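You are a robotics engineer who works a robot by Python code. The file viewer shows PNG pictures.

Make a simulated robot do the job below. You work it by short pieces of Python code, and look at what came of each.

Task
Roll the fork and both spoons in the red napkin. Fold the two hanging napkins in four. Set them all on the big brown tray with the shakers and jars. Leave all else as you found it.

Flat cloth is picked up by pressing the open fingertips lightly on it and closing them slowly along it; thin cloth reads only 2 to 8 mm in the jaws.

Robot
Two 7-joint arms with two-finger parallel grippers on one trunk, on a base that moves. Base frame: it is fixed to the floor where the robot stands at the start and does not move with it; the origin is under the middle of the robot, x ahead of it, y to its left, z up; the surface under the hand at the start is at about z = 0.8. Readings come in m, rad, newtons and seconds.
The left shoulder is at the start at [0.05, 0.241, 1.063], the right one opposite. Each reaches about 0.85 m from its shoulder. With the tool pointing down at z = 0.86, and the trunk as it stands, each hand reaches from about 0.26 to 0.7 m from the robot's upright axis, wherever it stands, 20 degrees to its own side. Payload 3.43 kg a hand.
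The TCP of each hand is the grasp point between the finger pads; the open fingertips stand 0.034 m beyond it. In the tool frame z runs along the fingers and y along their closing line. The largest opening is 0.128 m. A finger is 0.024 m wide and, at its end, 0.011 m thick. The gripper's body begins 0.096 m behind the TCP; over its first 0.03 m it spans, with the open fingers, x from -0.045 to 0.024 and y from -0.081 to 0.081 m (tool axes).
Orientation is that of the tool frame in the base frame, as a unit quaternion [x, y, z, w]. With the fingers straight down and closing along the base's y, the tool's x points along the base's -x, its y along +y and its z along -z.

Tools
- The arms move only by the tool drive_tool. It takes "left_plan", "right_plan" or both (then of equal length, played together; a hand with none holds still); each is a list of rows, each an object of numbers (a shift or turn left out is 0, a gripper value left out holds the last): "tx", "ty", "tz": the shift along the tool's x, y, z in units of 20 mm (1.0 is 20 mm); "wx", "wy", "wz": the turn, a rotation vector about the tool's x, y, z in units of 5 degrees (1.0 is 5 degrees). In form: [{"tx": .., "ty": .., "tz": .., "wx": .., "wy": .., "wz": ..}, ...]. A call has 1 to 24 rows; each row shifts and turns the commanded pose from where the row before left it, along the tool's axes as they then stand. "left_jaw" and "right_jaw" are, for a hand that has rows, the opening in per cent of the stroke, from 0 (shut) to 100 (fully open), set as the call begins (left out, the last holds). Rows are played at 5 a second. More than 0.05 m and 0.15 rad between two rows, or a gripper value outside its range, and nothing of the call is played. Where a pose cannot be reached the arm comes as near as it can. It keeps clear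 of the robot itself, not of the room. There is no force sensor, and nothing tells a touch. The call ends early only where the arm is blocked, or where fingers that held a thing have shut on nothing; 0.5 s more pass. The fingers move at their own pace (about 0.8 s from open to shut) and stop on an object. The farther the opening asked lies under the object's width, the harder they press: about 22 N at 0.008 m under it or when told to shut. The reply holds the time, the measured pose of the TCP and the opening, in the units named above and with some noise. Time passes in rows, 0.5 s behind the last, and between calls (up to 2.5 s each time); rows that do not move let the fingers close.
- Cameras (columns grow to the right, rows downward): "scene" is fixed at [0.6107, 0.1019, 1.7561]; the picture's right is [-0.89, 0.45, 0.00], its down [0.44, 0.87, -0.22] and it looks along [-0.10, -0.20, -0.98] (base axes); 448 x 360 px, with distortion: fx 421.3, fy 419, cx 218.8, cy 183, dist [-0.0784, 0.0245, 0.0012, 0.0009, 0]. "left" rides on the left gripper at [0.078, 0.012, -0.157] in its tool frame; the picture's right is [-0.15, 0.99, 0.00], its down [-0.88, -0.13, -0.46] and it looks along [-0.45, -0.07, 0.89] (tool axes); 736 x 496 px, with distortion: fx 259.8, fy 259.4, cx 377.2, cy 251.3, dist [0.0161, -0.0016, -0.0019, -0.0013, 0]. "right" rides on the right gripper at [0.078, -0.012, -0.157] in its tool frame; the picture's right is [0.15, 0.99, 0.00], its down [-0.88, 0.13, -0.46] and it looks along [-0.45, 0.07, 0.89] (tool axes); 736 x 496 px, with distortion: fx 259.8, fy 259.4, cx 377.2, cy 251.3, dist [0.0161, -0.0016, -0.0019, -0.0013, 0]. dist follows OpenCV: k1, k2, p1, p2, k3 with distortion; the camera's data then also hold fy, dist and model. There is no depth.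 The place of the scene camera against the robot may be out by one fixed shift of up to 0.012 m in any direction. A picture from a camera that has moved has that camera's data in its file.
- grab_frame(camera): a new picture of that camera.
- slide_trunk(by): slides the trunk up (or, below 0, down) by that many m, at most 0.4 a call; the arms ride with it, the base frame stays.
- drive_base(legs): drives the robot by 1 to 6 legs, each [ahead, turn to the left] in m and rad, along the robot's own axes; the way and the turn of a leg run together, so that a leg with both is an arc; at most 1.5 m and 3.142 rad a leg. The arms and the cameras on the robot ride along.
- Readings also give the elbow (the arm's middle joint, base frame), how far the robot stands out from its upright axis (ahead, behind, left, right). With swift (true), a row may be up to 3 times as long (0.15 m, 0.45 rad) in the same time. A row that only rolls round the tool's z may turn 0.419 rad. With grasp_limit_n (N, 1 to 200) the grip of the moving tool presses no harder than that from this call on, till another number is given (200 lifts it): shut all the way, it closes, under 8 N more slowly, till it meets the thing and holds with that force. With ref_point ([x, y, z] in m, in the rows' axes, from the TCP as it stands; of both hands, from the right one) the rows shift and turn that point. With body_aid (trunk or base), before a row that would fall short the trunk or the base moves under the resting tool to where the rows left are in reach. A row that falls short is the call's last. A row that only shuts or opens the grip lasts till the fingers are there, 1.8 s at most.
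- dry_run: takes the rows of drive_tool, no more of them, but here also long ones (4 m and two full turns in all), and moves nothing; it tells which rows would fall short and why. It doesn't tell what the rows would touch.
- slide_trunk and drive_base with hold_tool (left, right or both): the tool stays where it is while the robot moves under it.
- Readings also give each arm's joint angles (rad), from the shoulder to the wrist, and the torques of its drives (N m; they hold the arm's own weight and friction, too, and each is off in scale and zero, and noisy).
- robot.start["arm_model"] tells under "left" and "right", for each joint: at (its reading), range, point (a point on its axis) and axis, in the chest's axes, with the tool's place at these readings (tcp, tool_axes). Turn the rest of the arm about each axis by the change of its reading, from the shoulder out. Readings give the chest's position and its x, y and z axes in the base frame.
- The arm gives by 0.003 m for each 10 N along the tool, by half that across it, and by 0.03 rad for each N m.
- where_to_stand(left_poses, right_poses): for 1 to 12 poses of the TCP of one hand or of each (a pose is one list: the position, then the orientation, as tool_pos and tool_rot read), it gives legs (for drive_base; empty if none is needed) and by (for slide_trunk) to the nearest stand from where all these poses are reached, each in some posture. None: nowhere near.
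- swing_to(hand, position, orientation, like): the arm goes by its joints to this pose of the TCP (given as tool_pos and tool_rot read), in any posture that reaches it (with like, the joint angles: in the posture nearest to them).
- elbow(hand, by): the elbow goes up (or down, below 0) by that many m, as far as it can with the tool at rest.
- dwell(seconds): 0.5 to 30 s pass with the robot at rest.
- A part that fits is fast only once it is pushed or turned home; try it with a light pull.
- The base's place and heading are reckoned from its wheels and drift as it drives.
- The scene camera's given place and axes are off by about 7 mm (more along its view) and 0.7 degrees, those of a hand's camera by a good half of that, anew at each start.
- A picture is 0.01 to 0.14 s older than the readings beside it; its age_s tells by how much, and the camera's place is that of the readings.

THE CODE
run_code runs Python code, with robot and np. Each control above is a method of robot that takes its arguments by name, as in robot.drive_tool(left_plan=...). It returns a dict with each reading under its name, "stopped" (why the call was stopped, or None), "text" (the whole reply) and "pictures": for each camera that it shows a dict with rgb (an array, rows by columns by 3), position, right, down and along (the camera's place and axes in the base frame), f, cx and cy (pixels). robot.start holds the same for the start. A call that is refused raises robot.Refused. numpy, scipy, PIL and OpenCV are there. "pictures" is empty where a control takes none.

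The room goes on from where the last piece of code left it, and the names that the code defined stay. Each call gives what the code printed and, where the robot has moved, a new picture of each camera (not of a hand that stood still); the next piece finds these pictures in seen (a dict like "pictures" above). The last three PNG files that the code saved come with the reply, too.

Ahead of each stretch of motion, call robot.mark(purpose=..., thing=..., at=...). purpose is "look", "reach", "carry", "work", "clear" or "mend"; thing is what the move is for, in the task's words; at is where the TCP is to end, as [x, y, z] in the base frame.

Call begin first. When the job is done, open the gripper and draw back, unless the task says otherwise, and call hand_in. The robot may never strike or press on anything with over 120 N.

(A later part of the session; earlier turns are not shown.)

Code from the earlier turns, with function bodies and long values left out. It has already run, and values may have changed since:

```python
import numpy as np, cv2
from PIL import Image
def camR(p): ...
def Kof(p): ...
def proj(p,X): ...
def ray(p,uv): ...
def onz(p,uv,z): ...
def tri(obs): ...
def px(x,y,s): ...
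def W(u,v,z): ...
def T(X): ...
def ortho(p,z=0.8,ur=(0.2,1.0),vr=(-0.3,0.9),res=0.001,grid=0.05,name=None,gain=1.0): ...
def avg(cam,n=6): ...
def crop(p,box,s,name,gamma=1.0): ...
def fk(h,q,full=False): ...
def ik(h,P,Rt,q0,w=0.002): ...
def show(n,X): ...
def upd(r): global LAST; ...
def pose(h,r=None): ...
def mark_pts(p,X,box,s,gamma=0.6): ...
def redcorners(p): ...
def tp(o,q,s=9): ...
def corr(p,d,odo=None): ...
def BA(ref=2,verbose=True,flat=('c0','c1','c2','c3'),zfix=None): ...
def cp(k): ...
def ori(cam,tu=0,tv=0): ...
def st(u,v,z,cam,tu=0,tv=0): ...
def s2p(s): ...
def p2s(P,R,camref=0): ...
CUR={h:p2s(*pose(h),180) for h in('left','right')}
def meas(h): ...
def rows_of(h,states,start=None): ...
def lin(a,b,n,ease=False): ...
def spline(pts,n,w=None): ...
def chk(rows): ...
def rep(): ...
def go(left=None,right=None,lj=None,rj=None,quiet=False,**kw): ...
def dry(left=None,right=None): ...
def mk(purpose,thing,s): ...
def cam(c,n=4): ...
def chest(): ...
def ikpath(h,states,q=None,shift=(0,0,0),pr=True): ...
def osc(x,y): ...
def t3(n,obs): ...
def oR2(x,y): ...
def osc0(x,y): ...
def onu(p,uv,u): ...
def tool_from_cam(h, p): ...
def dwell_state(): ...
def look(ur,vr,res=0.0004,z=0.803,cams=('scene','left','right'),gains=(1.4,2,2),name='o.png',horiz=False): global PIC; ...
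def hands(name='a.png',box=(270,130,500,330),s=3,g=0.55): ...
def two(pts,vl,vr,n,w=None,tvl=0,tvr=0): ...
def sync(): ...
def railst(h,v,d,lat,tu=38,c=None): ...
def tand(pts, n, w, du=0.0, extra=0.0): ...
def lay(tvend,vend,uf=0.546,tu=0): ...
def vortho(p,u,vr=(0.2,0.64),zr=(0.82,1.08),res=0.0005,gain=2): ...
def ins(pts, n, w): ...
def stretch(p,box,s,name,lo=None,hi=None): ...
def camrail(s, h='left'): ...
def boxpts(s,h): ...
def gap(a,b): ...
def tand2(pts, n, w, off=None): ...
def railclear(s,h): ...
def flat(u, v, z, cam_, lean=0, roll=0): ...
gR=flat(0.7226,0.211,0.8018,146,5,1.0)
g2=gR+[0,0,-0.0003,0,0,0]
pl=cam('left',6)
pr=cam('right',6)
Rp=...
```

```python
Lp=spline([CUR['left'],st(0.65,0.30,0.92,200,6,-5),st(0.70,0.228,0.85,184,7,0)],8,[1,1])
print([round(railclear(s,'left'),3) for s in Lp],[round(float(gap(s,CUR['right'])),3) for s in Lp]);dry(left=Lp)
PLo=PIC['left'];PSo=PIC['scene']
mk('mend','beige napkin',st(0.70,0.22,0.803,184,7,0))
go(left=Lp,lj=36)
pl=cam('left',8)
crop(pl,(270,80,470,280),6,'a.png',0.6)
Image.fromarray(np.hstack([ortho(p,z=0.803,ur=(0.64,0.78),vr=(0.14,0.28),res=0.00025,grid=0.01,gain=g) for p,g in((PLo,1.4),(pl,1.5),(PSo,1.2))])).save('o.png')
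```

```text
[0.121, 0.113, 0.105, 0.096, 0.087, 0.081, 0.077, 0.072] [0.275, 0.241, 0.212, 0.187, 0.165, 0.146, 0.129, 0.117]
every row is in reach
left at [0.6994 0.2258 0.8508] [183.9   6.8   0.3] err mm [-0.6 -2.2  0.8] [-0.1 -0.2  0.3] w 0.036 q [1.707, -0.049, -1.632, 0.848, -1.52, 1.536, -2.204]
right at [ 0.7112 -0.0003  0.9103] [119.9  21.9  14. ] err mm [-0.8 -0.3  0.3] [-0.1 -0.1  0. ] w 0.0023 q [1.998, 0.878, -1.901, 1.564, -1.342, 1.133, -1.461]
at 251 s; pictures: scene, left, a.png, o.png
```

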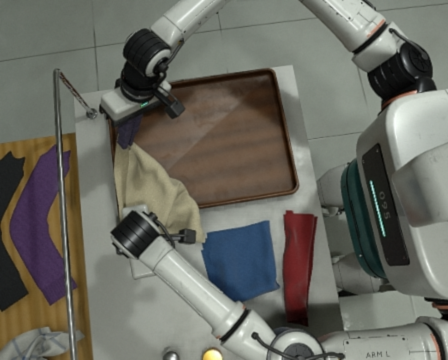

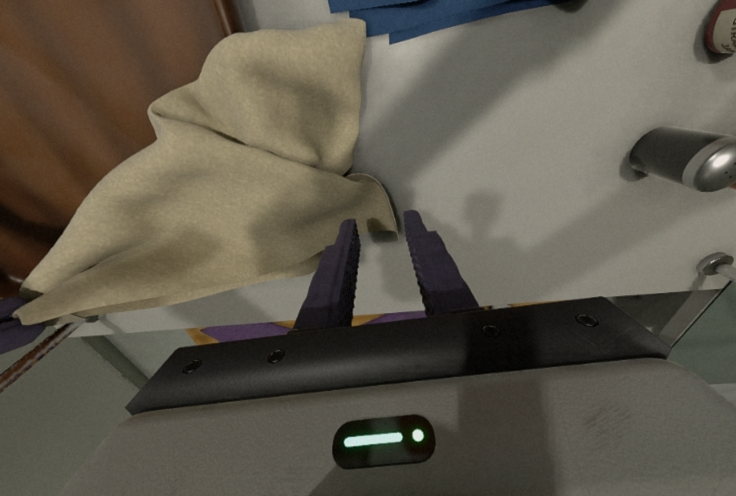

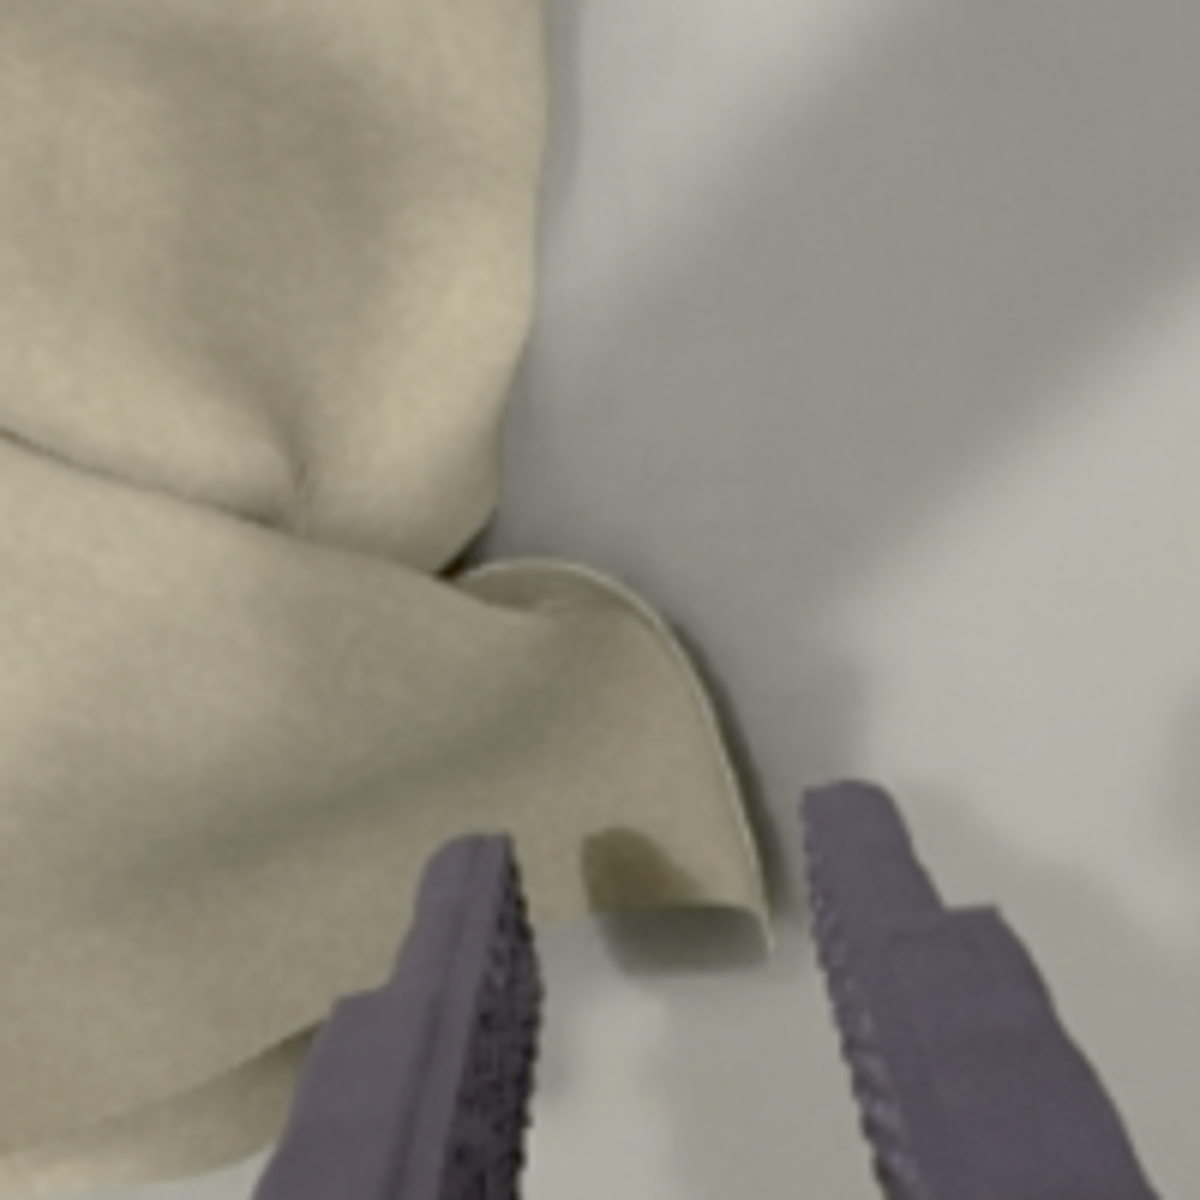

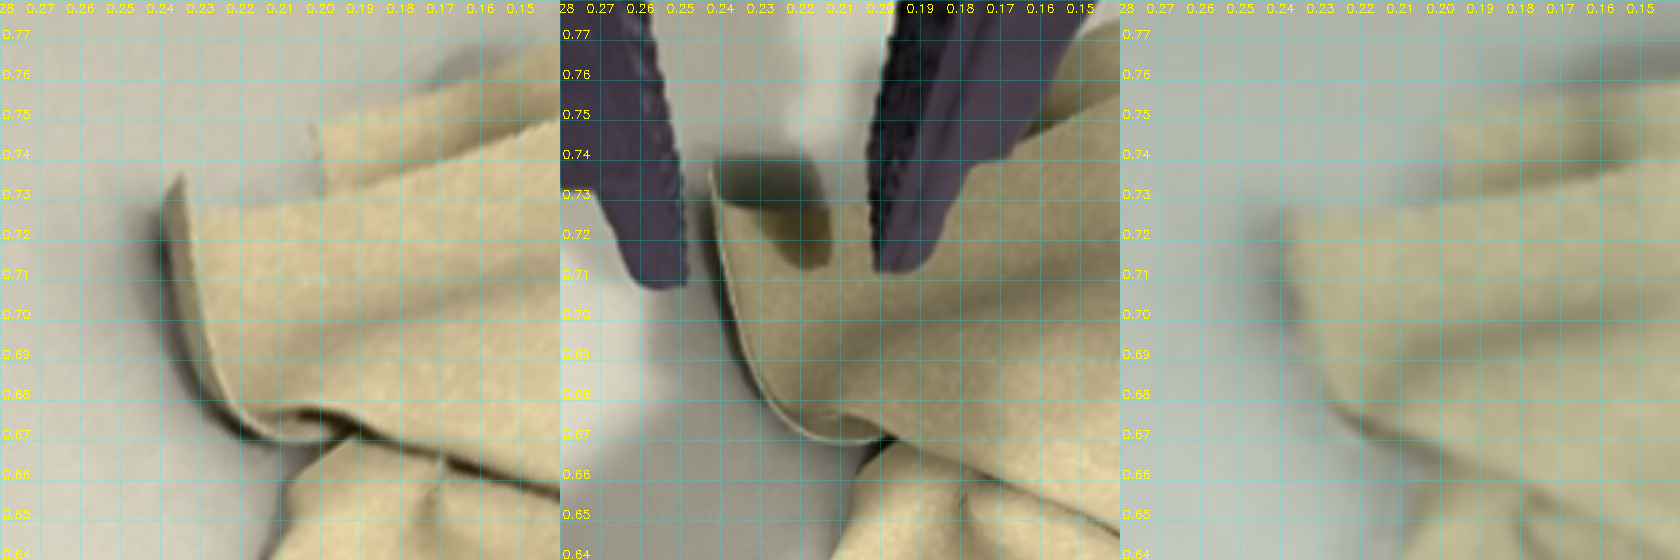

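```python
gL=flat(0.7125,0.240,0.8036,187,7.5,0)
Lp=lin(CUR['left'],gL+[0,0,0.018,0,0,0],2)+lin(gL+[0,0,0.018,0,0,0],gL,2)
dry(left=Lp)
go(left=Lp,lj=24,quiet=True)
go(left=[gL],lj=0,grasp_limit_n=200)
pl=cam('left',8)
crop(pl,(290,120,470,280),6,'a.png',0.55)
```

```text
every row is in reach
left at [0.7125 0.238  0.8046] [187.1   7.3   1. ] err mm [ 0. -2.  1.] [ 0.1 -0.1  0.1] w 0.0017 q [1.632, -0.047, -1.672, 0.813, -1.562, 1.463, -2.182]
right at [ 0.7114 -0.0004  0.9101] [119.9  21.9  14. ] err mm [-0.6 -0.4  0.1] [-0.1 -0.1  0. ] w 0.0023 q [1.998, 0.88, -1.901, 1.564, -1.342, 1.133, -1.463]
at 253 s; pictures: scene, left, a.png
```

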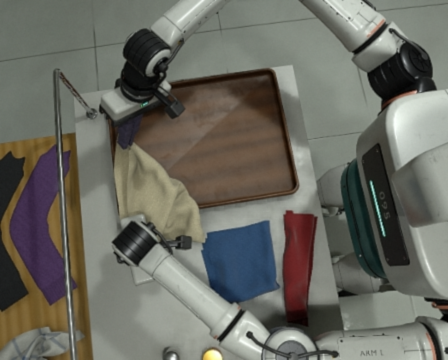

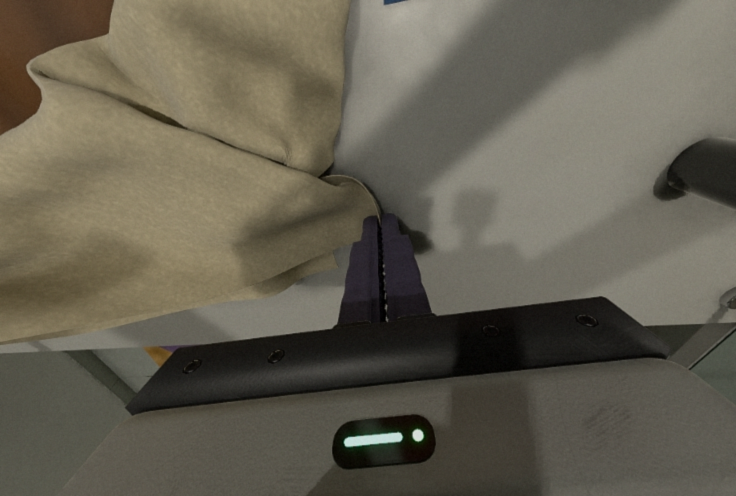

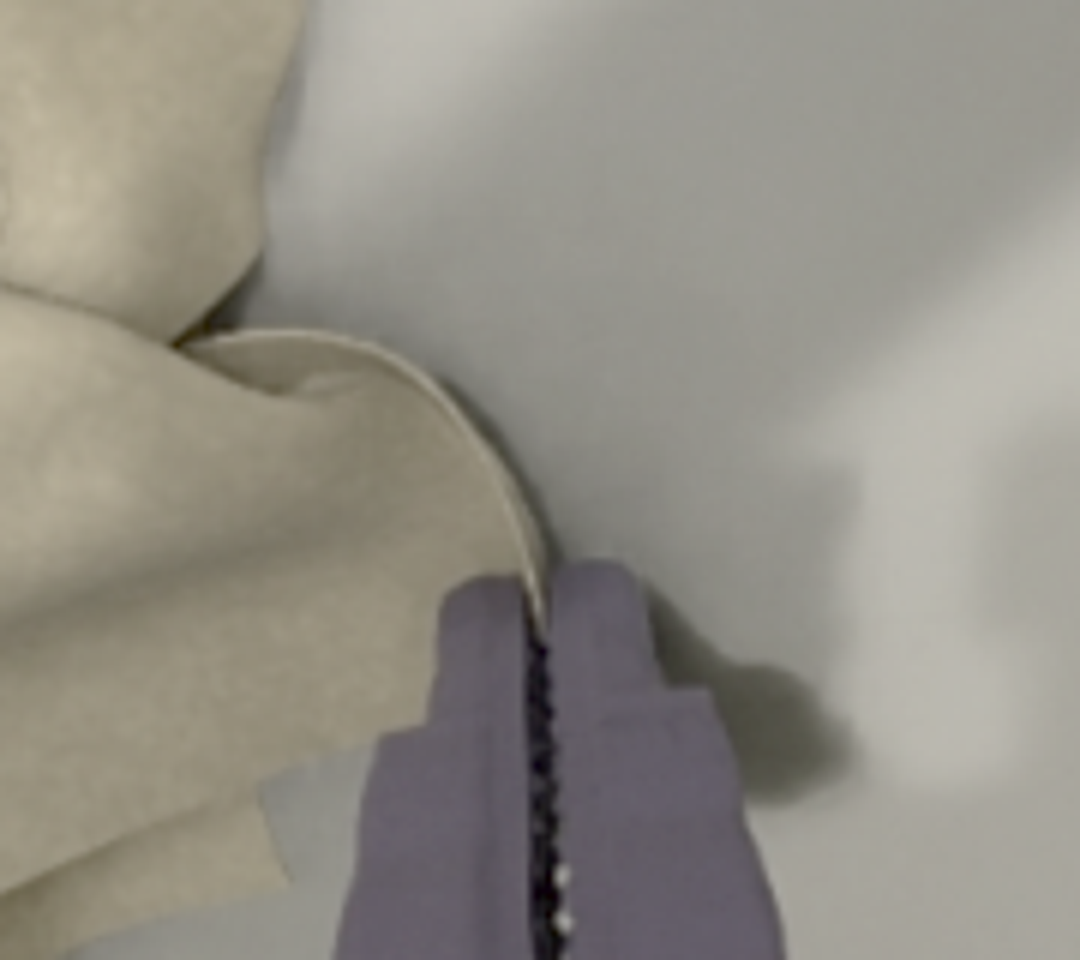

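```python
Lp=spline([CUR['left'],st(0.712,0.247,0.85,187,12,0),st(0.715,0.30,0.99,192,26,-4),st(0.745,0.385,1.115,198,34,-6),st(0.765,0.412,1.135,200,35,-6)],18,[1,2.4,2.6,0.9])
Rp=spline([CUR['right'],st(0.712,0.002,0.925,119,23,14),st(0.715,0.048,1.01,112,28,12),st(0.745,0.13,1.115,104,34,8),st(0.765,0.157,1.135,102,35,8)],18,[1,2.4,2.6,0.9])
print([round(float(np.linalg.norm(a[:3]-b[:3])),3) for a,b in zip(Lp,Rp)])
print([round(railclear(s,'left'),3) for s in Lp],[round(railclear(s,'right'),3) for s in Rp]);dry(Lp,Rp)
chk(rows_of('left',Lp));chk(rows_of('right',Rp))
```

```text
[0.259, 0.257, 0.256, 0.255, 0.254, 0.253, 0.253, 0.253, 0.253, 0.253, 0.254, 0.254, 0.254, 0.255, 0.255, 0.255, 0.255, 0.255]
[0.066, 0.07, 0.071, 0.07, 0.073, 0.083, 0.097, 0.089, 0.077, 0.068, 0.063, 0.064, 0.07, 0.077, 0.082, 0.087, 0.091, 0.091] [0.055, 0.059, 0.064, 0.072, 0.081, 0.077, 0.066, 0.058, 0.052, 0.05, 0.051, 0.057, 0.066, 0.077, 0.087, 0.095, 0.094, 0.092]
every row is in reach
at 253 s; pictures: scene
```

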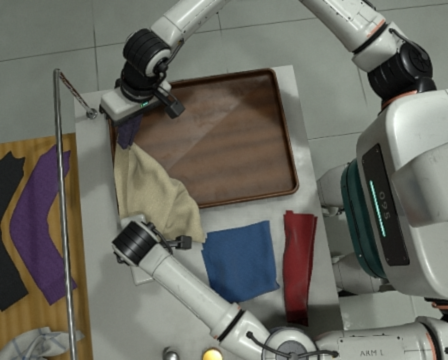

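```python
mk('mend','beige napkin',Lp[-1])
go(Lp,Rp)
pl=cam('left',6);pr=cam('right',6);ps=cam('scene',6)
crop(pl,(0,0,560,330),2,'a.png',0.6);crop(pr,(100,0,660,330),2,'b.png',0.6);crop(ps,(20,140,220,360),4,'s.png',0.8)
```

```text
left at [0.7648 0.4104 1.1369] [199.9  35.1  -5.9] err mm [-0.2 -1.6  1.9] [-0.1  0.1  0.1] w 0.0017 q [2.096, 0.449, -1.484, 1.068, -1.564, 1.51, -2.204]
right at [0.7641 0.1564 1.1355] [102.2  35.3   8. ] err mm [-0.9 -0.6  0.5] [0.2 0.3 0. ] w 0.0023 q [2.257, 0.278, -1.796, 1.045, -1.316, 1.342, -1.03]
at 259 s; pictures: scene, right, left, a.png, b.png, s.png
```

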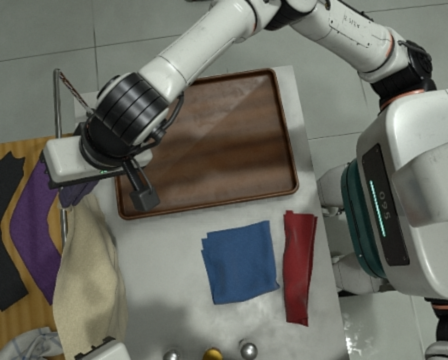

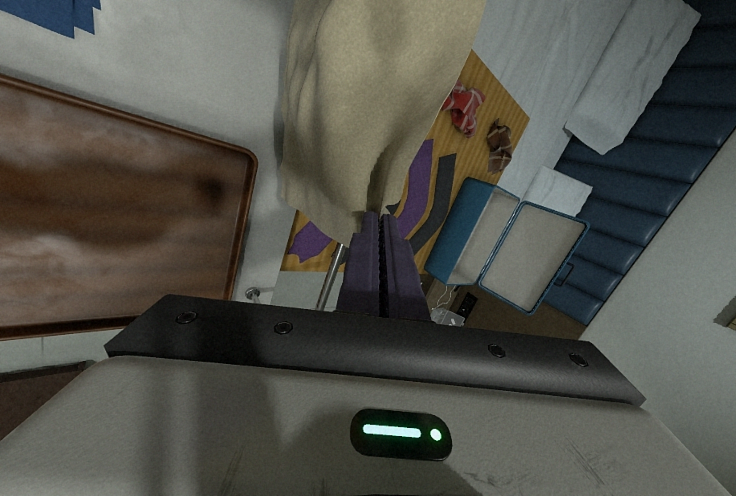

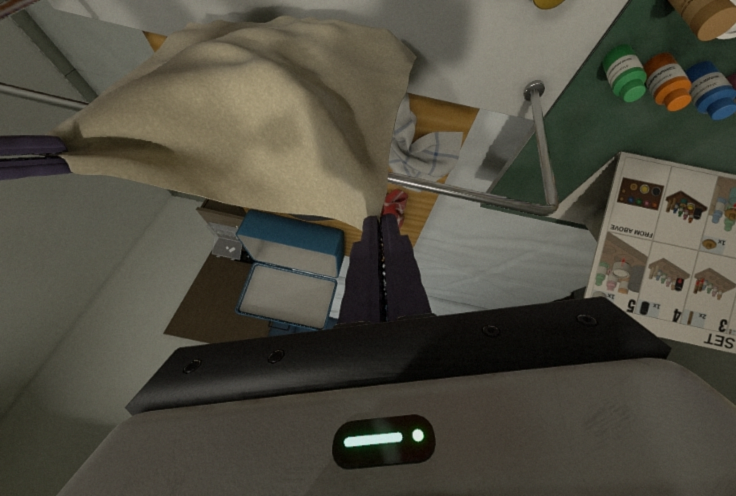

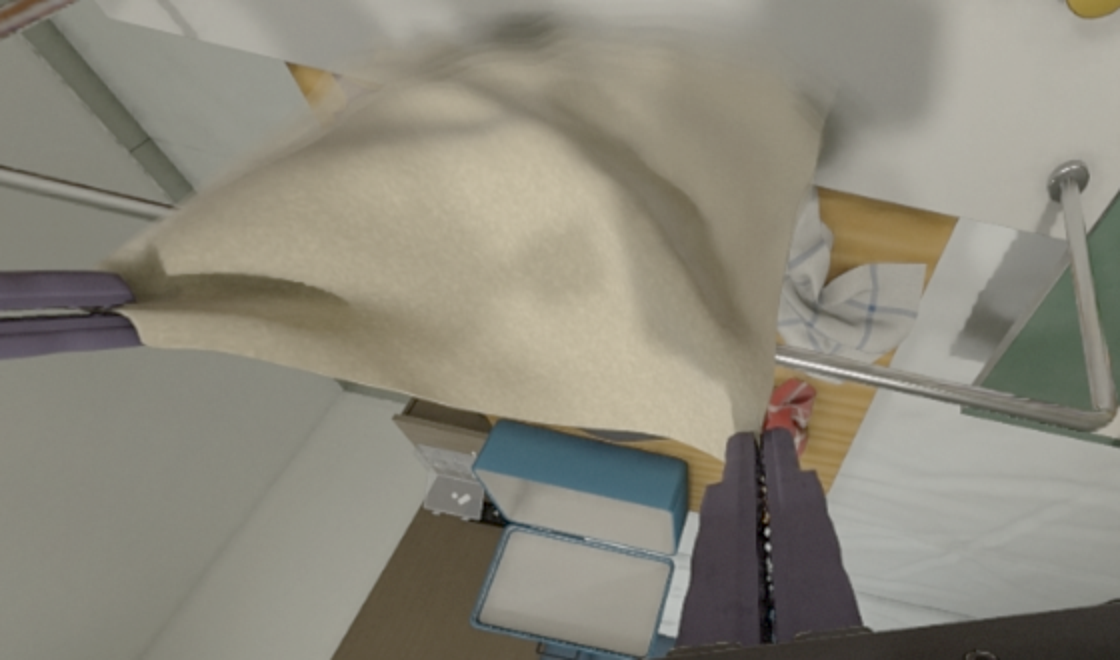

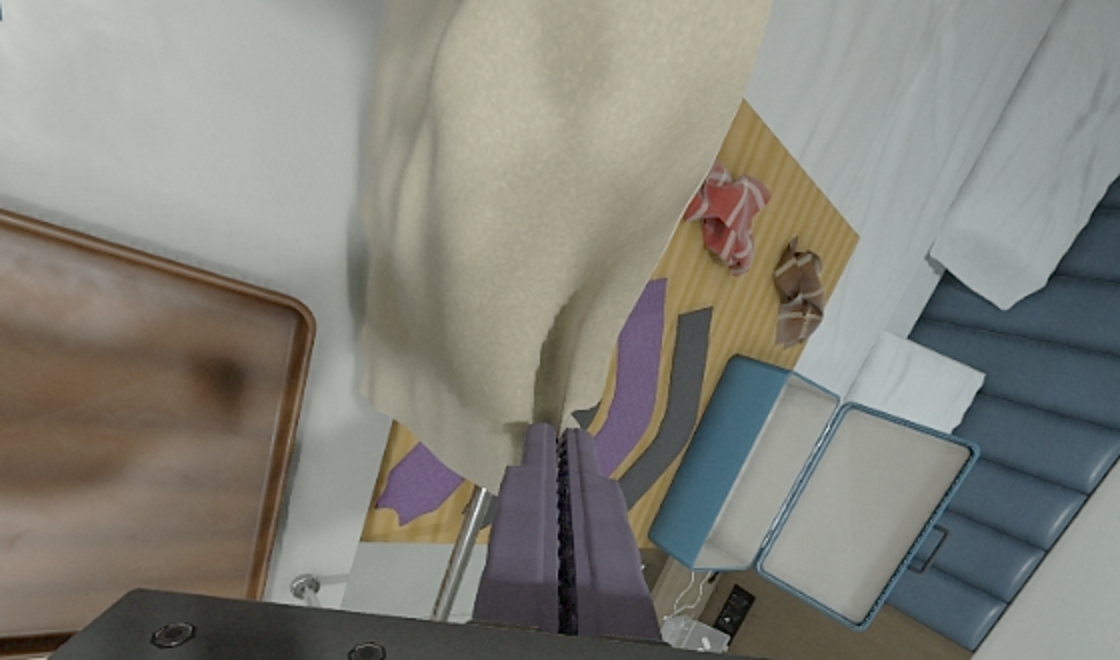

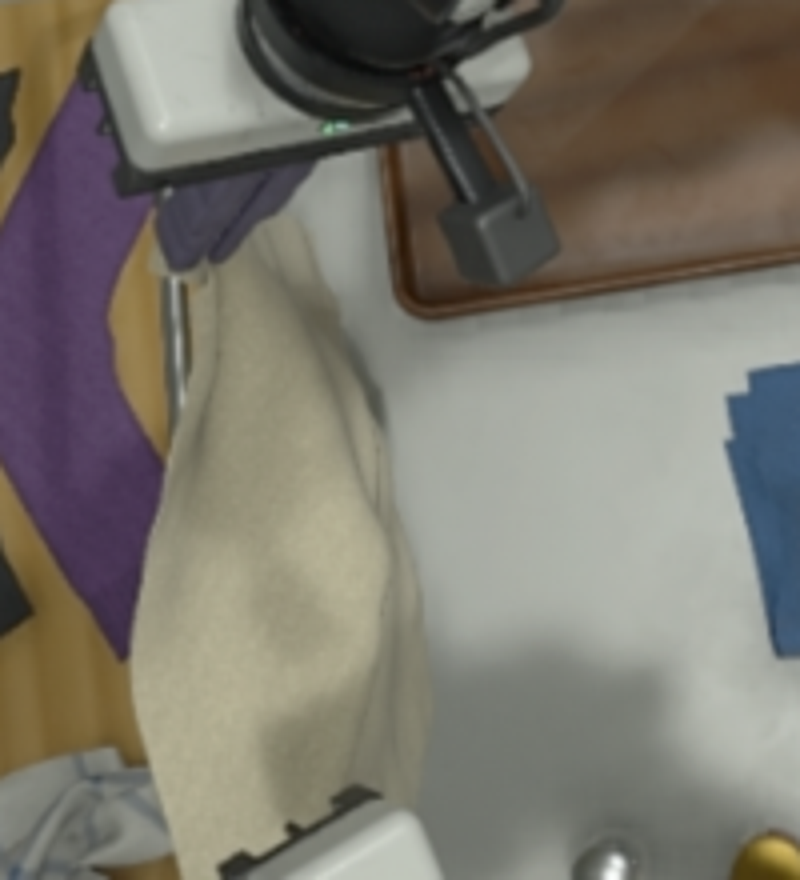

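```python
pl=cam('left',4);pr=cam('right',4);ps=cam('scene',4)
crop(pl,(30,0,450,240),3,'a.png',0.6);crop(pr,(230,0,510,280),4,'b.png',0.6);crop(ps,(40,170,150,360),6,'s.png',0.8)
print(T(pl['position']),T(pr['position']))
```

```text
[0.59628627 0.41167953 1.25057293] [0.62873114 0.19802752 1.28159224]
at 259 s; pictures: a.png, b.png, s.png
```

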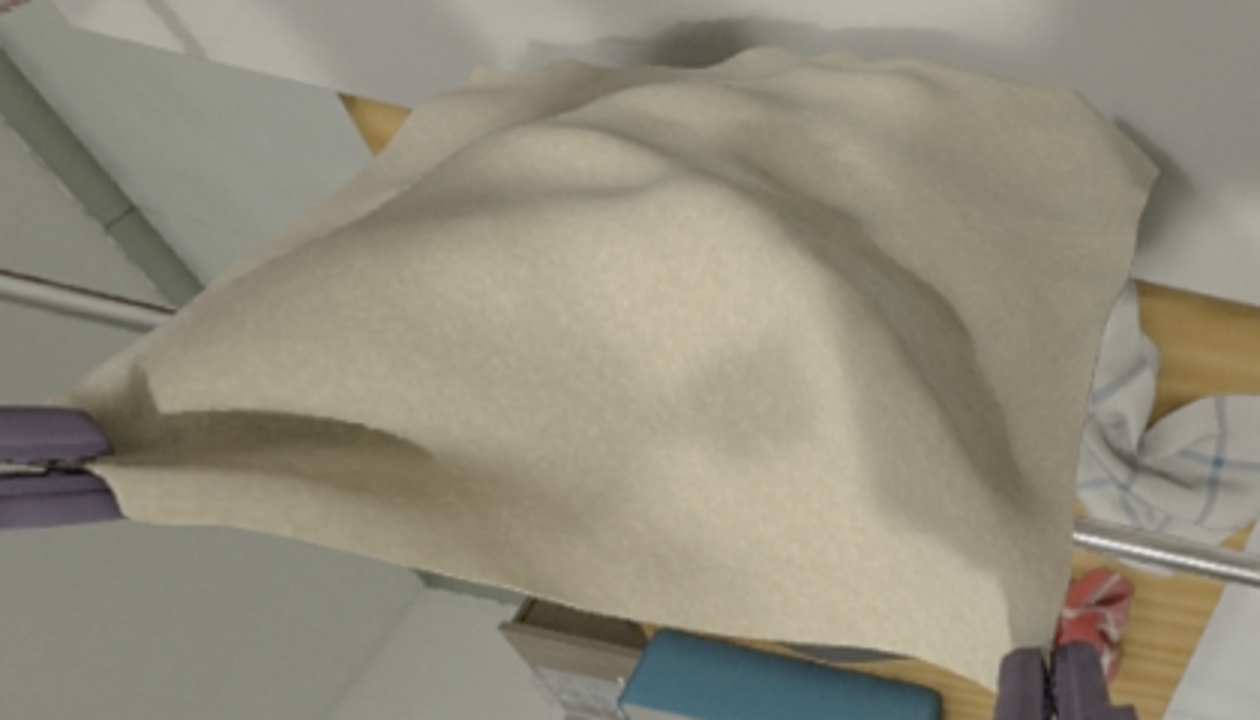

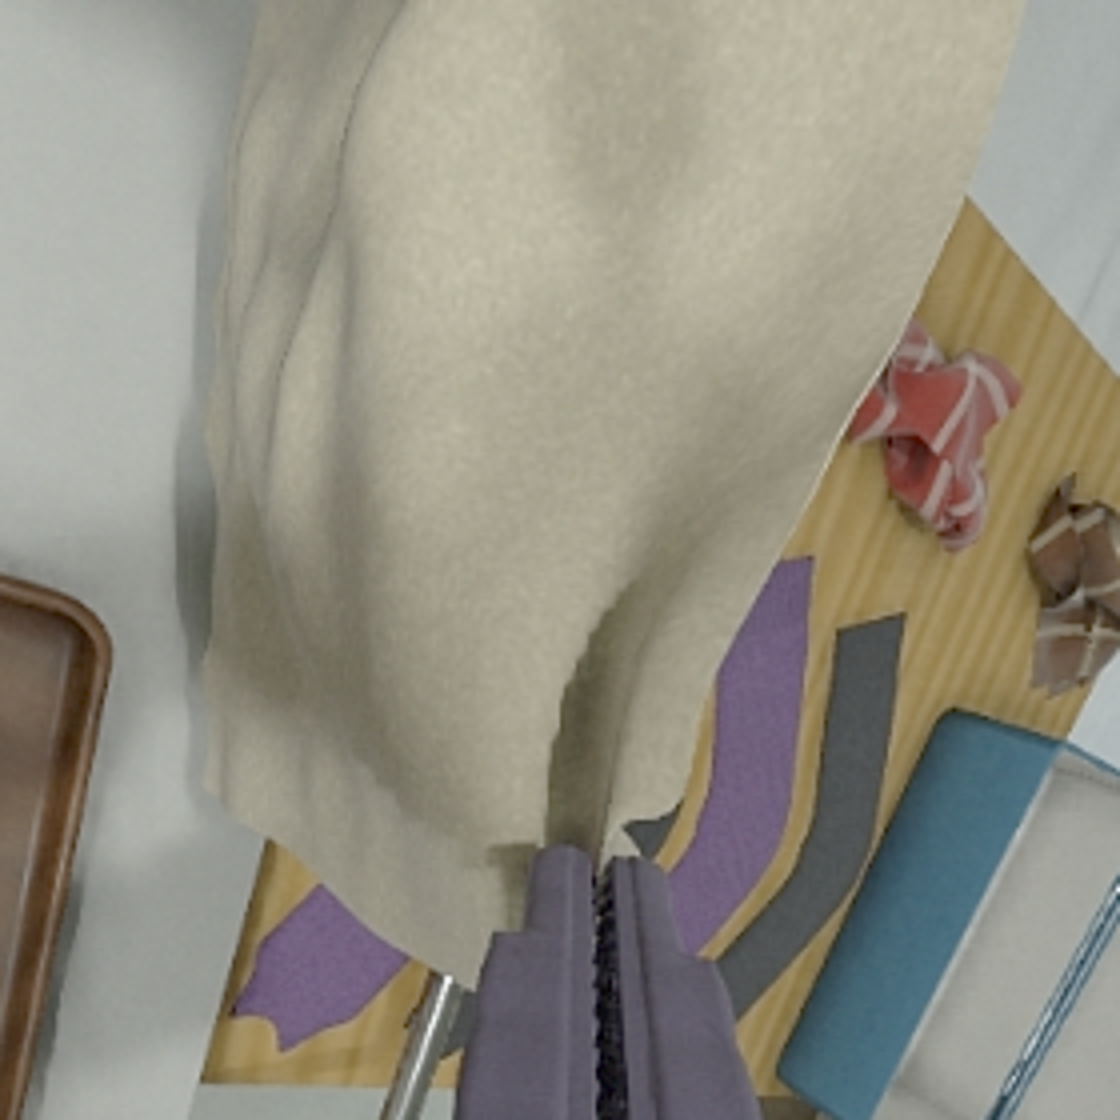

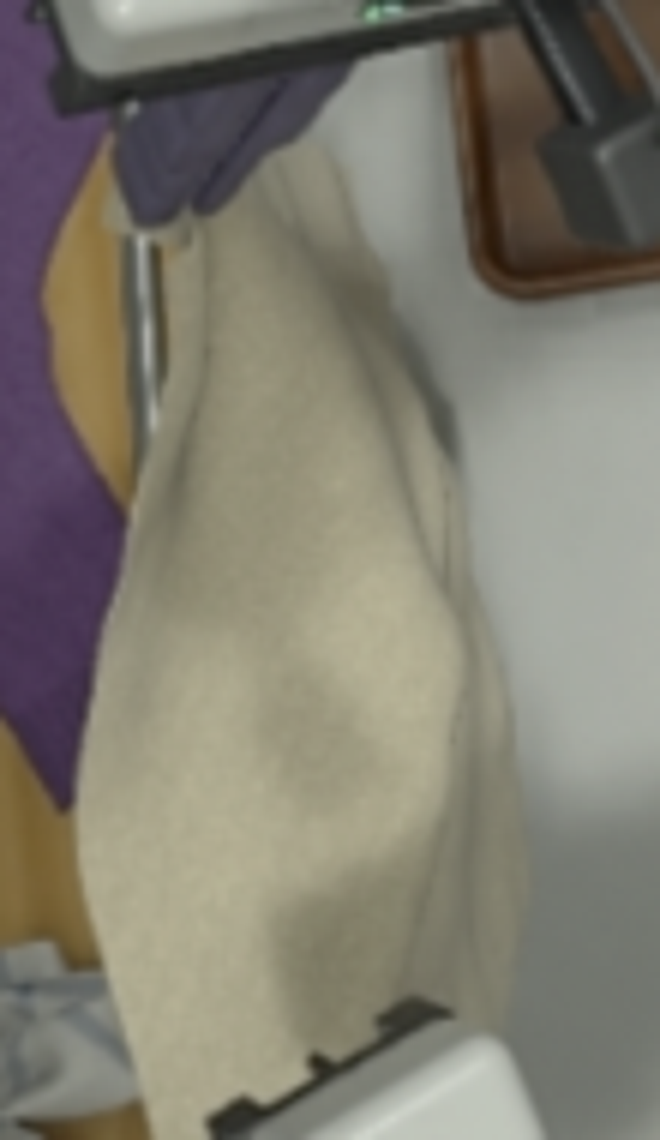

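```python
def curve3(pa,A,pb,B):
    B=np.array(B);Bd=np.concatenate([np.linspace(B[i],B[i+1],30) for i in range(len(B)-1)]);out=[]
    for a in A:
        best=min((tri([(pa,a),(pb,b)]) for b in Bd),key=lambda r:r[1][0]);out.append(T(best[0]));print(np.round(out[-1],3),best[1][0])
    return np.array(out)
A=[tp((30,0),q,3) for q in[(125,517),(230,527),(400,565),(500,590),(600,612),(750,637),(900,652),(995,688)]]
B=[tp((230,0),q,4) for q in[(680,805),(720,665),(790,545),(850,425),(920,295),(985,145),(1025,0)]]
E=curve3(pl,A,pr,B)
Bs=[tp((40,170),q,6) for q in[(190,250),(170,370),(130,520),(95,660),(78,800),(90,920),(125,1040),(148,1140)]]
print();E2=curve3(pl,A,ps,Bs)
t3('C1',[(pl,tp((30,0),(477,68),3)),(pr,tp((230,0),(204,785),4))])
for z in(0.81,0.82,0.83,0.84): show('D1',onz(pl,tp((30,0),(1158,172),3),z))
print('hem');H=curve3(pl,[tp((30,0),q,3) for q in[(565,60),(700,68),(765,47),(900,60),(1070,87)]],ps,[tp((40,170),q,6) for q in[(325,142),(385,280),(410,380),(460,470),(480,580),(515,730),(530,890),(505,1030)]])
```

```text
[0.759 0.188 1.153] 0.0
[0.762 0.206 1.147] 0.0
[0.776 0.233 1.137] 0.0
[0.783 0.255 1.134] 0.0
[0.793 0.276 1.128] 0.0
[0.808 0.312 1.115] 0.0
[0.83  0.354 1.091] 0.0013
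[0.871 0.384 1.062] 0.0089

[0.754 0.194 1.155] 0.0001
[0.76  0.208 1.148] 0.0
[0.773 0.236 1.139] 0.0001
[0.782 0.255 1.134] 0.0003
[0.792 0.276 1.128] 0.0
[0.803 0.315 1.118] 0.0
[0.799 0.362 1.113] 0.0
[0.789 0.394 1.126] 0.0
C1 [0.7901 0.1015 0.8675] [0.0013, 0.0013]
D1 [0.7927 0.4053 0.81  ]
D1 [0.7883 0.4054 0.82  ]
D1 [0.7838 0.4056 0.83  ]
D1 [0.7793 0.4057 0.84  ]
hem
[0.787 0.132 0.848] 0.0
[0.742 0.238 0.925] 0.0001
[0.755 0.239 0.87 ] 0.0001
[0.748 0.296 0.87 ] 0.0001
[0.749 0.364 0.858] 0.0002
at 259 s; pictures: none, as the robot has not moved
```

```python
from scipy.optimize import minimize
def elast(L,xh,h,th0=None,Lg=0.015,N=60):
    ds=L/N
    def pos(th): return np.r_[0,np.cumsum(np.cos(th))*ds],np.r_[0,np.cumsum(np.sin(th))*ds]
    def E(th):
        x,z=pos(th);d=np.diff(th);K=2e4;Kz=3e3
        zn=np.minimum(z,0);ex,ez=x[-1]-xh,z[-1]-h
        e=0.5*Lg**3*np.sum(d*d)/ds+ds*np.sum(z)+0.5*Kz*np.sum(zn*zn)*ds*50+0.5*K*(ex*ex+ez*ez)*0.05
        gz=ds+Kz*zn*ds*50;gz[-1]+=K*ez*0.05;Gz=np.cumsum(gz[::-1])[::-1][1:];Gx=K*ex*0.05
        g=-Gx*np.sin(th)*ds+Gz*np.cos(th)*ds;g[:-1]-=Lg**3*d/ds;g[1:]+=Lg**3*d/ds
        return e*1e3,g*1e3
    r=minimize(E,th0,jac=True,method='L-BFGS-B',options=dict(maxiter=4000,maxfun=8000,ftol=1e-13,gtol=1e-8));return r.x,pos(r.x)
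L_=0.305;N=60;th=np.where(np.arange(N)*L_/N<0.14,np.pi,np.pi/2).astype(float)
for xh,h in[(-0.17,0.17),(-0.15,0.168),(-0.13,0.16),(-0.11,0.145),(-0.09,0.125),(-0.07,0.10),(-0.05,0.078),(-0.03,0.055),(-0.015,0.03),(-0.003,0.012)]:
    th,(x,z)=elast(L_,xh,h,th)
    i=np.argmin(x[:45]);print(xh,h,'apex x %.4f z %.4f s %.3f'%(x[i],z[i],i*L_/N),'min upper z %.4f'%z[i+3:].min(),'end ang',round(np.degrees(th[-1])))
```

```text
-0.17 0.17 apex x -0.1618 z 0.0889 s 0.224 min upper z 0.1040 end ang 94
-0.15 0.168 apex x -0.1499 z 0.0865 s 0.224 min upper z 0.1017 end ang 90
-0.13 0.16 apex x -0.1504 z 0.0193 s 0.163 min upper z 0.0342 end ang 86
-0.11 0.145 apex x -0.1547 z 0.0128 s 0.163 min upper z 0.0259 end ang 83
-0.09 0.125 apex x -0.1530 z 0.0083 s 0.158 min upper z 0.0176 end ang 85
-0.07 0.1 apex x -0.1388 z 0.0067 s 0.142 min upper z -0.0000 end ang 90
-0.05 0.078 apex x -0.1397 z 0.0059 s 0.142 min upper z -0.0000 end ang 90
-0.03 0.055 apex x -0.1407 z 0.0046 s 0.142 min upper z -0.0000 end ang 90
-0.015 0.03 apex x -0.1458 z 0.0046 s 0.147 min upper z -0.0000 end ang 78
-0.003 0.012 apex x -0.1472 z 0.0085 s 0.152 min upper z -0.0000 end ang 43
at 259 s; pictures: none, as the robot has not moved
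```

```python
vl,vr=0.417,0.145
path=[(0.775,0.322,35),(0.745,0.297,34),(0.705,0.280,33),(0.645,0.228,30),(0.605,0.19,27),(0.588,0.171,25)]
w=[1.5,1.1,1.3,2,1.4,0.9]
Lp=spline([CUR['left']]+[st(u,vl,0.801+h,198,t,-6) for u,h,t in path],18,w)
Rp=spline([CUR['right']]+[st(u,vr,0.801+h-0.033,98,t,8) for u,h,t in path],18,w)
print([round(float(np.linalg.norm(a[:3]-b[:3])),3) for a,b in zip(Lp,Rp)])
print(min(railclear(s,'left') for s in Lp),min(railclear(s,'right') for s in Rp));dry(Lp,Rp)
mk('work','beige napkin',Lp[-1])
go(Lp,Rp)
look((0.54,0.82),(0.06,0.5),res=0.0006,z=0.803,cams=('scene','left','right'),gains=(1.3,1.5,1.6))
crop(PIC['left'],(0,0,560,330),2,'a.png',0.6);crop(PIC['right'],(150,0,650,330),2,'b.png',0.6)
```

```text
[0.263, 0.27, 0.274, 0.274, 0.274, 0.274, 0.274, 0.274, 0.274, 0.274, 0.274, 0.274, 0.274, 0.274, 0.274, 0.274, 0.274, 0.274]
0.0712424934121402 0.04743010743683728
every row is in reach
left at [0.5873 0.4154 0.973 ] [197.8  24.7  -6.1] err mm [-0.7 -1.6  1. ] [-0.2 -0.3 -0.1] w 0.0017 q [1.97, 0.897, -1.518, 2.019, -1.525, 1.499, -1.735]
right at [0.5879 0.1444 0.9391] [97.8 25.1  8. ] err mm [-0.1 -0.6  0.1] [-0.2  0.1  0. ] w 0.0022 q [2.257, 0.621, -1.941, 2.04, -1.463, 1.155, -0.323]
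at 264 s; pictures: scene, right, left, o.png, a.png, b.png
```

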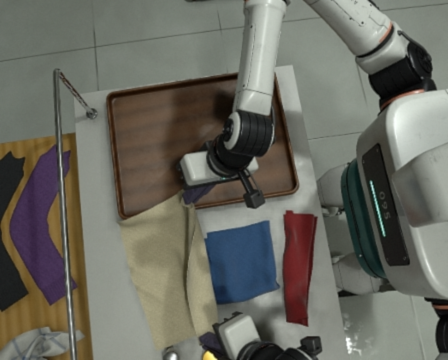

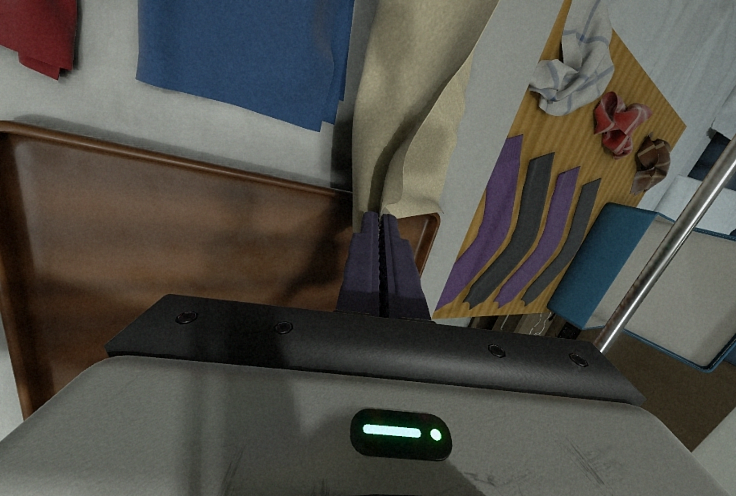

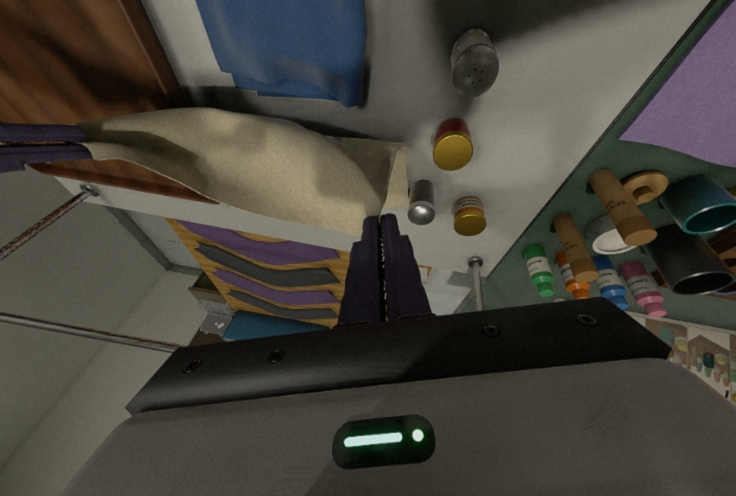

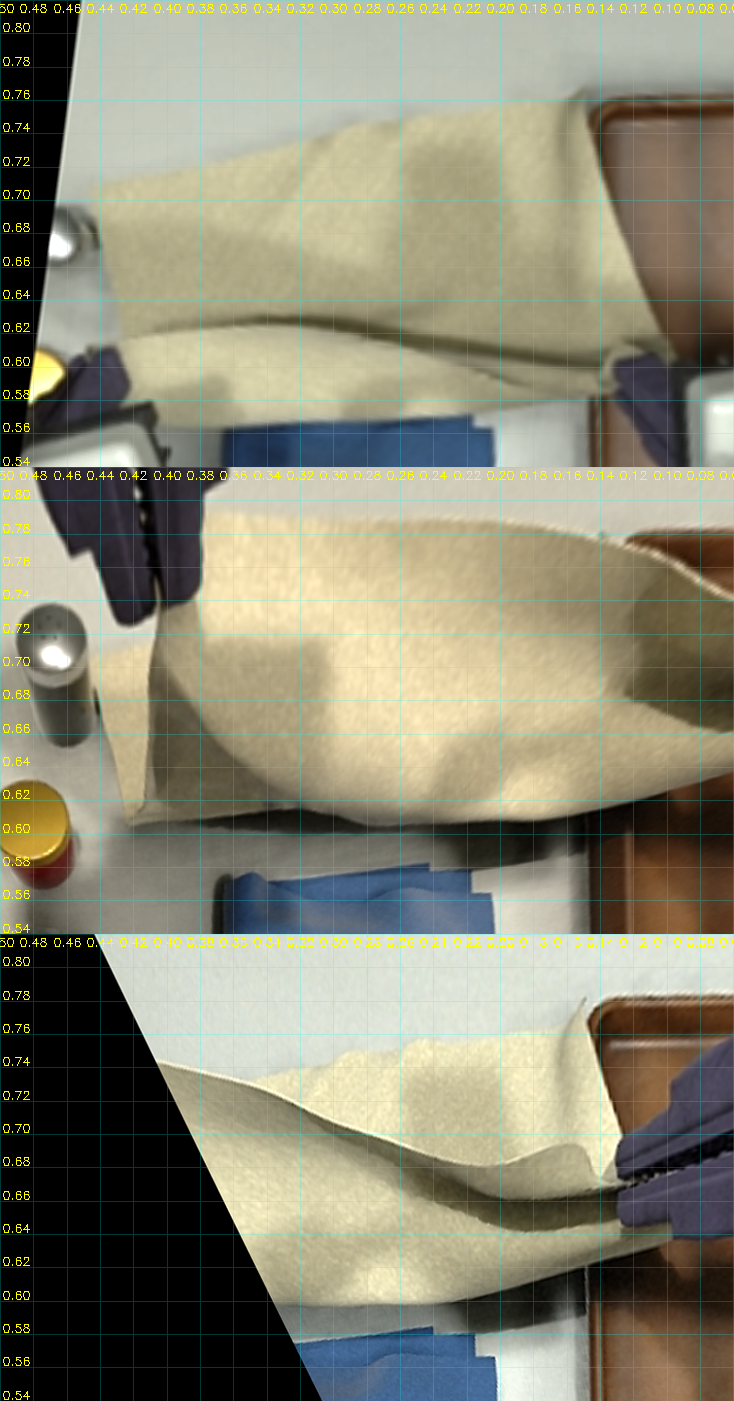

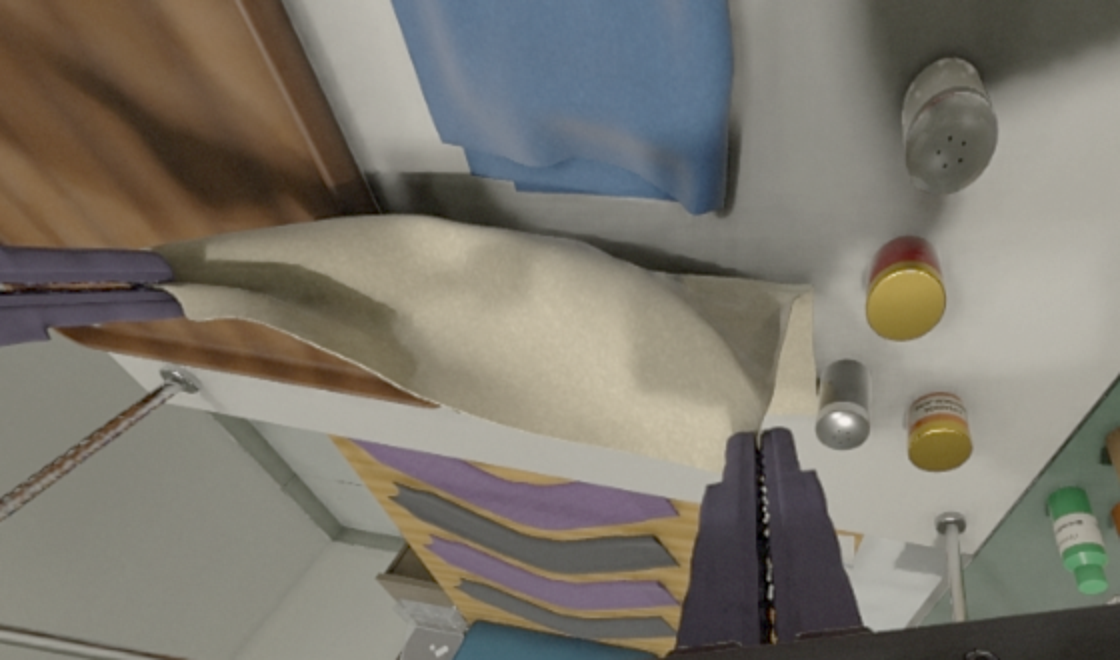

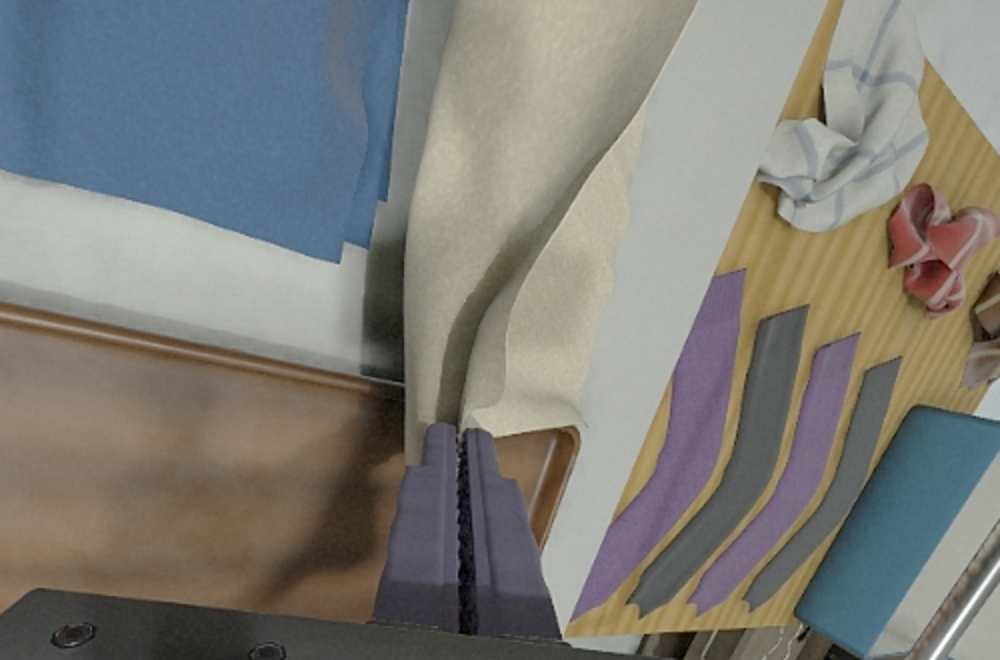

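```python
pl=PIC['left']
crop(pl,(370,100,500,250),7,'a.png',0.6)
a=np.radians(9.8);dd=np.array([np.cos(a),np.sin(a)]);nn=np.array([-np.sin(a),np.cos(a)])
D1=np.array([0.711,0.445]);C1=np.array([0.762,0.143])
Lw=[(-0.148,0.015,0.146,22,0),(-0.12,0.016,0.139,18,5),(-0.098,0.018,0.124,14,9),(-0.078,0.021,0.104,10,13),(-0.053,0.023,0.075,6,16),(-0.028,0.021,0.04,3,16),(-0.013,0.015,0.012,3,16)]
Rw=[(-0.155,0.025,0.138,24,8),(-0.13,0.026,0.131,22,8),(-0.11,0.027,0.116,20,7),(-0.09,0.027,0.096,18,6),(-0.07,0.028,0.072,16,5),(-0.05,0.031,0.044,14,4),(-0.035,0.034,0.026,13,3)]
w=[1.4,1,1,1,1.2,1.3,1.2]
Ls=[st(*(D1+x*dd-y*nn),0.801+h,192,tu,tv) for x,y,h,tu,tv in Lw];Rs=[st(*(C1+x*dd+y*nn),0.801+h,c,tu,tv) for (x,y,h,tu,tv),c in zip(Rw,[98,96,94,91,88,86,85])]
Lp=spline([CUR['left']]+Ls,17,w);Rp=spline([CUR['right']]+Rs,17,w)
PEP=np.array([0.668,0.460])
def fingerpts(s,w_=0.002):
    P,R=s2p(s);g=[]
    for zb,t,hw in((0,0.011,0.012),(0.015,0.012,0.012),(0.03,0.017,0.0135),(0.05,0.021,0.015),(0.075,0.026,0.016),(0.1,0.03,0.016)):
        for x in np.linspace(-hw,hw,5):
            for y in(-1,1): g.append([x,y*(w_/2+t),0.034-zb])
    return np.array([T(p) for p in P+np.array(g)@R.T])
def cylclear(pts,c,r,top):
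    dr=np.hypot(pts[:,0]-c[0],pts[:,1]-c[1])-r;dz=pts[:,2]-top
    return float(np.min(np.where(dz>0,np.hypot(np.maximum(dr,0),dz),dr)))
for l,r in zip(Lp,Rp): print(np.round(l,3),np.round(r,3),round(float(np.linalg.norm(l[:3]-r[:3])),3),round(cylclear(fingerpts(l),PEP,0.017,0.877),3),round(railclear(r,'right'),3),round(float(gap(l,r)),3))
dry(Lp,Rp)
```

```text
[  0.574   0.411   0.961 194.981  24.278  -4.082] [ 0.592  0.142  0.939 98.    24.847  8.   ] 0.27 0.115 0.187 0.121
[  0.569   0.406   0.953 192.785  23.207  -2.029] [ 0.598  0.141  0.939 98.    24.465  8.   ] 0.267 0.114 0.18 0.114
[  0.568   0.405   0.947 192.     21.915   0.137] [ 0.606  0.141  0.939 97.997 23.967  8.   ] 0.267 0.111 0.171 0.11
[  0.579   0.407   0.943 192.     20.12    2.555] [ 0.617  0.143  0.937 97.235 23.102  8.   ] 0.266 0.101 0.158 0.102
[  0.595   0.409   0.94  192.     18.071   4.921] [ 0.629  0.146  0.932 96.036 22.036  8.   ] 0.265 0.088 0.142 0.091
[  0.606   0.41    0.934 192.     16.165   6.895] [ 0.639  0.149  0.926 95.128 21.082  7.676] 0.263 0.078 0.13 0.082
[  0.616   0.411   0.926 192.     14.259   8.743] [ 0.648  0.151  0.918 94.152 20.129  7.069] 0.262 0.066 0.117 0.072
[  0.626   0.411   0.917 192.     12.318  10.737] [ 0.657  0.152  0.909 92.824 19.159  6.579] 0.26 0.055 0.105 0.064
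[  0.635   0.411   0.907 192.     10.416  12.632] [ 0.667  0.154  0.899 91.319 18.208  6.104] 0.259 0.043 0.093 0.055
[  0.645   0.411   0.897 192.      8.683  14.21 ] [ 0.675  0.156  0.89  90.001 17.359  5.68 ] 0.258 0.032 0.084 0.049
[  0.655   0.412   0.885 192.      7.067  15.589] [ 0.683  0.157  0.88  88.776 16.575  5.287] 0.257 0.021 0.076 0.045
[  0.665   0.414   0.873 192.      5.665  16.   ] [ 0.69   0.159  0.871 87.778 15.808  4.907] 0.256 0.016 0.069 0.045
[  0.675   0.416   0.86  192.      4.214  16.   ] [ 0.697  0.161  0.86  86.953 15.007  4.542] 0.255 0.016 0.064 0.044
[  0.683   0.418   0.847 192.      3.156  16.   ] [ 0.704  0.164  0.849 86.269 14.279  4.18 ] 0.255 0.015 0.056 0.045
[  0.69    0.421   0.835 192.      3.     16.   ] [ 0.711  0.166  0.841 85.743 13.743  3.8  ] 0.256 0.014 0.05 0.047
[  0.696   0.424   0.824 192.      3.     16.   ] [ 0.716  0.168  0.833 85.311 13.311  3.406] 0.257 0.013 0.047 0.047
[  0.701   0.428   0.813 192.      3.     16.   ] [ 0.722  0.171  0.827 85.    13.     3.   ] 0.259 0.013 0.04 0.048
every row is in reach
at 264 s; pictures: scene, a.png
```

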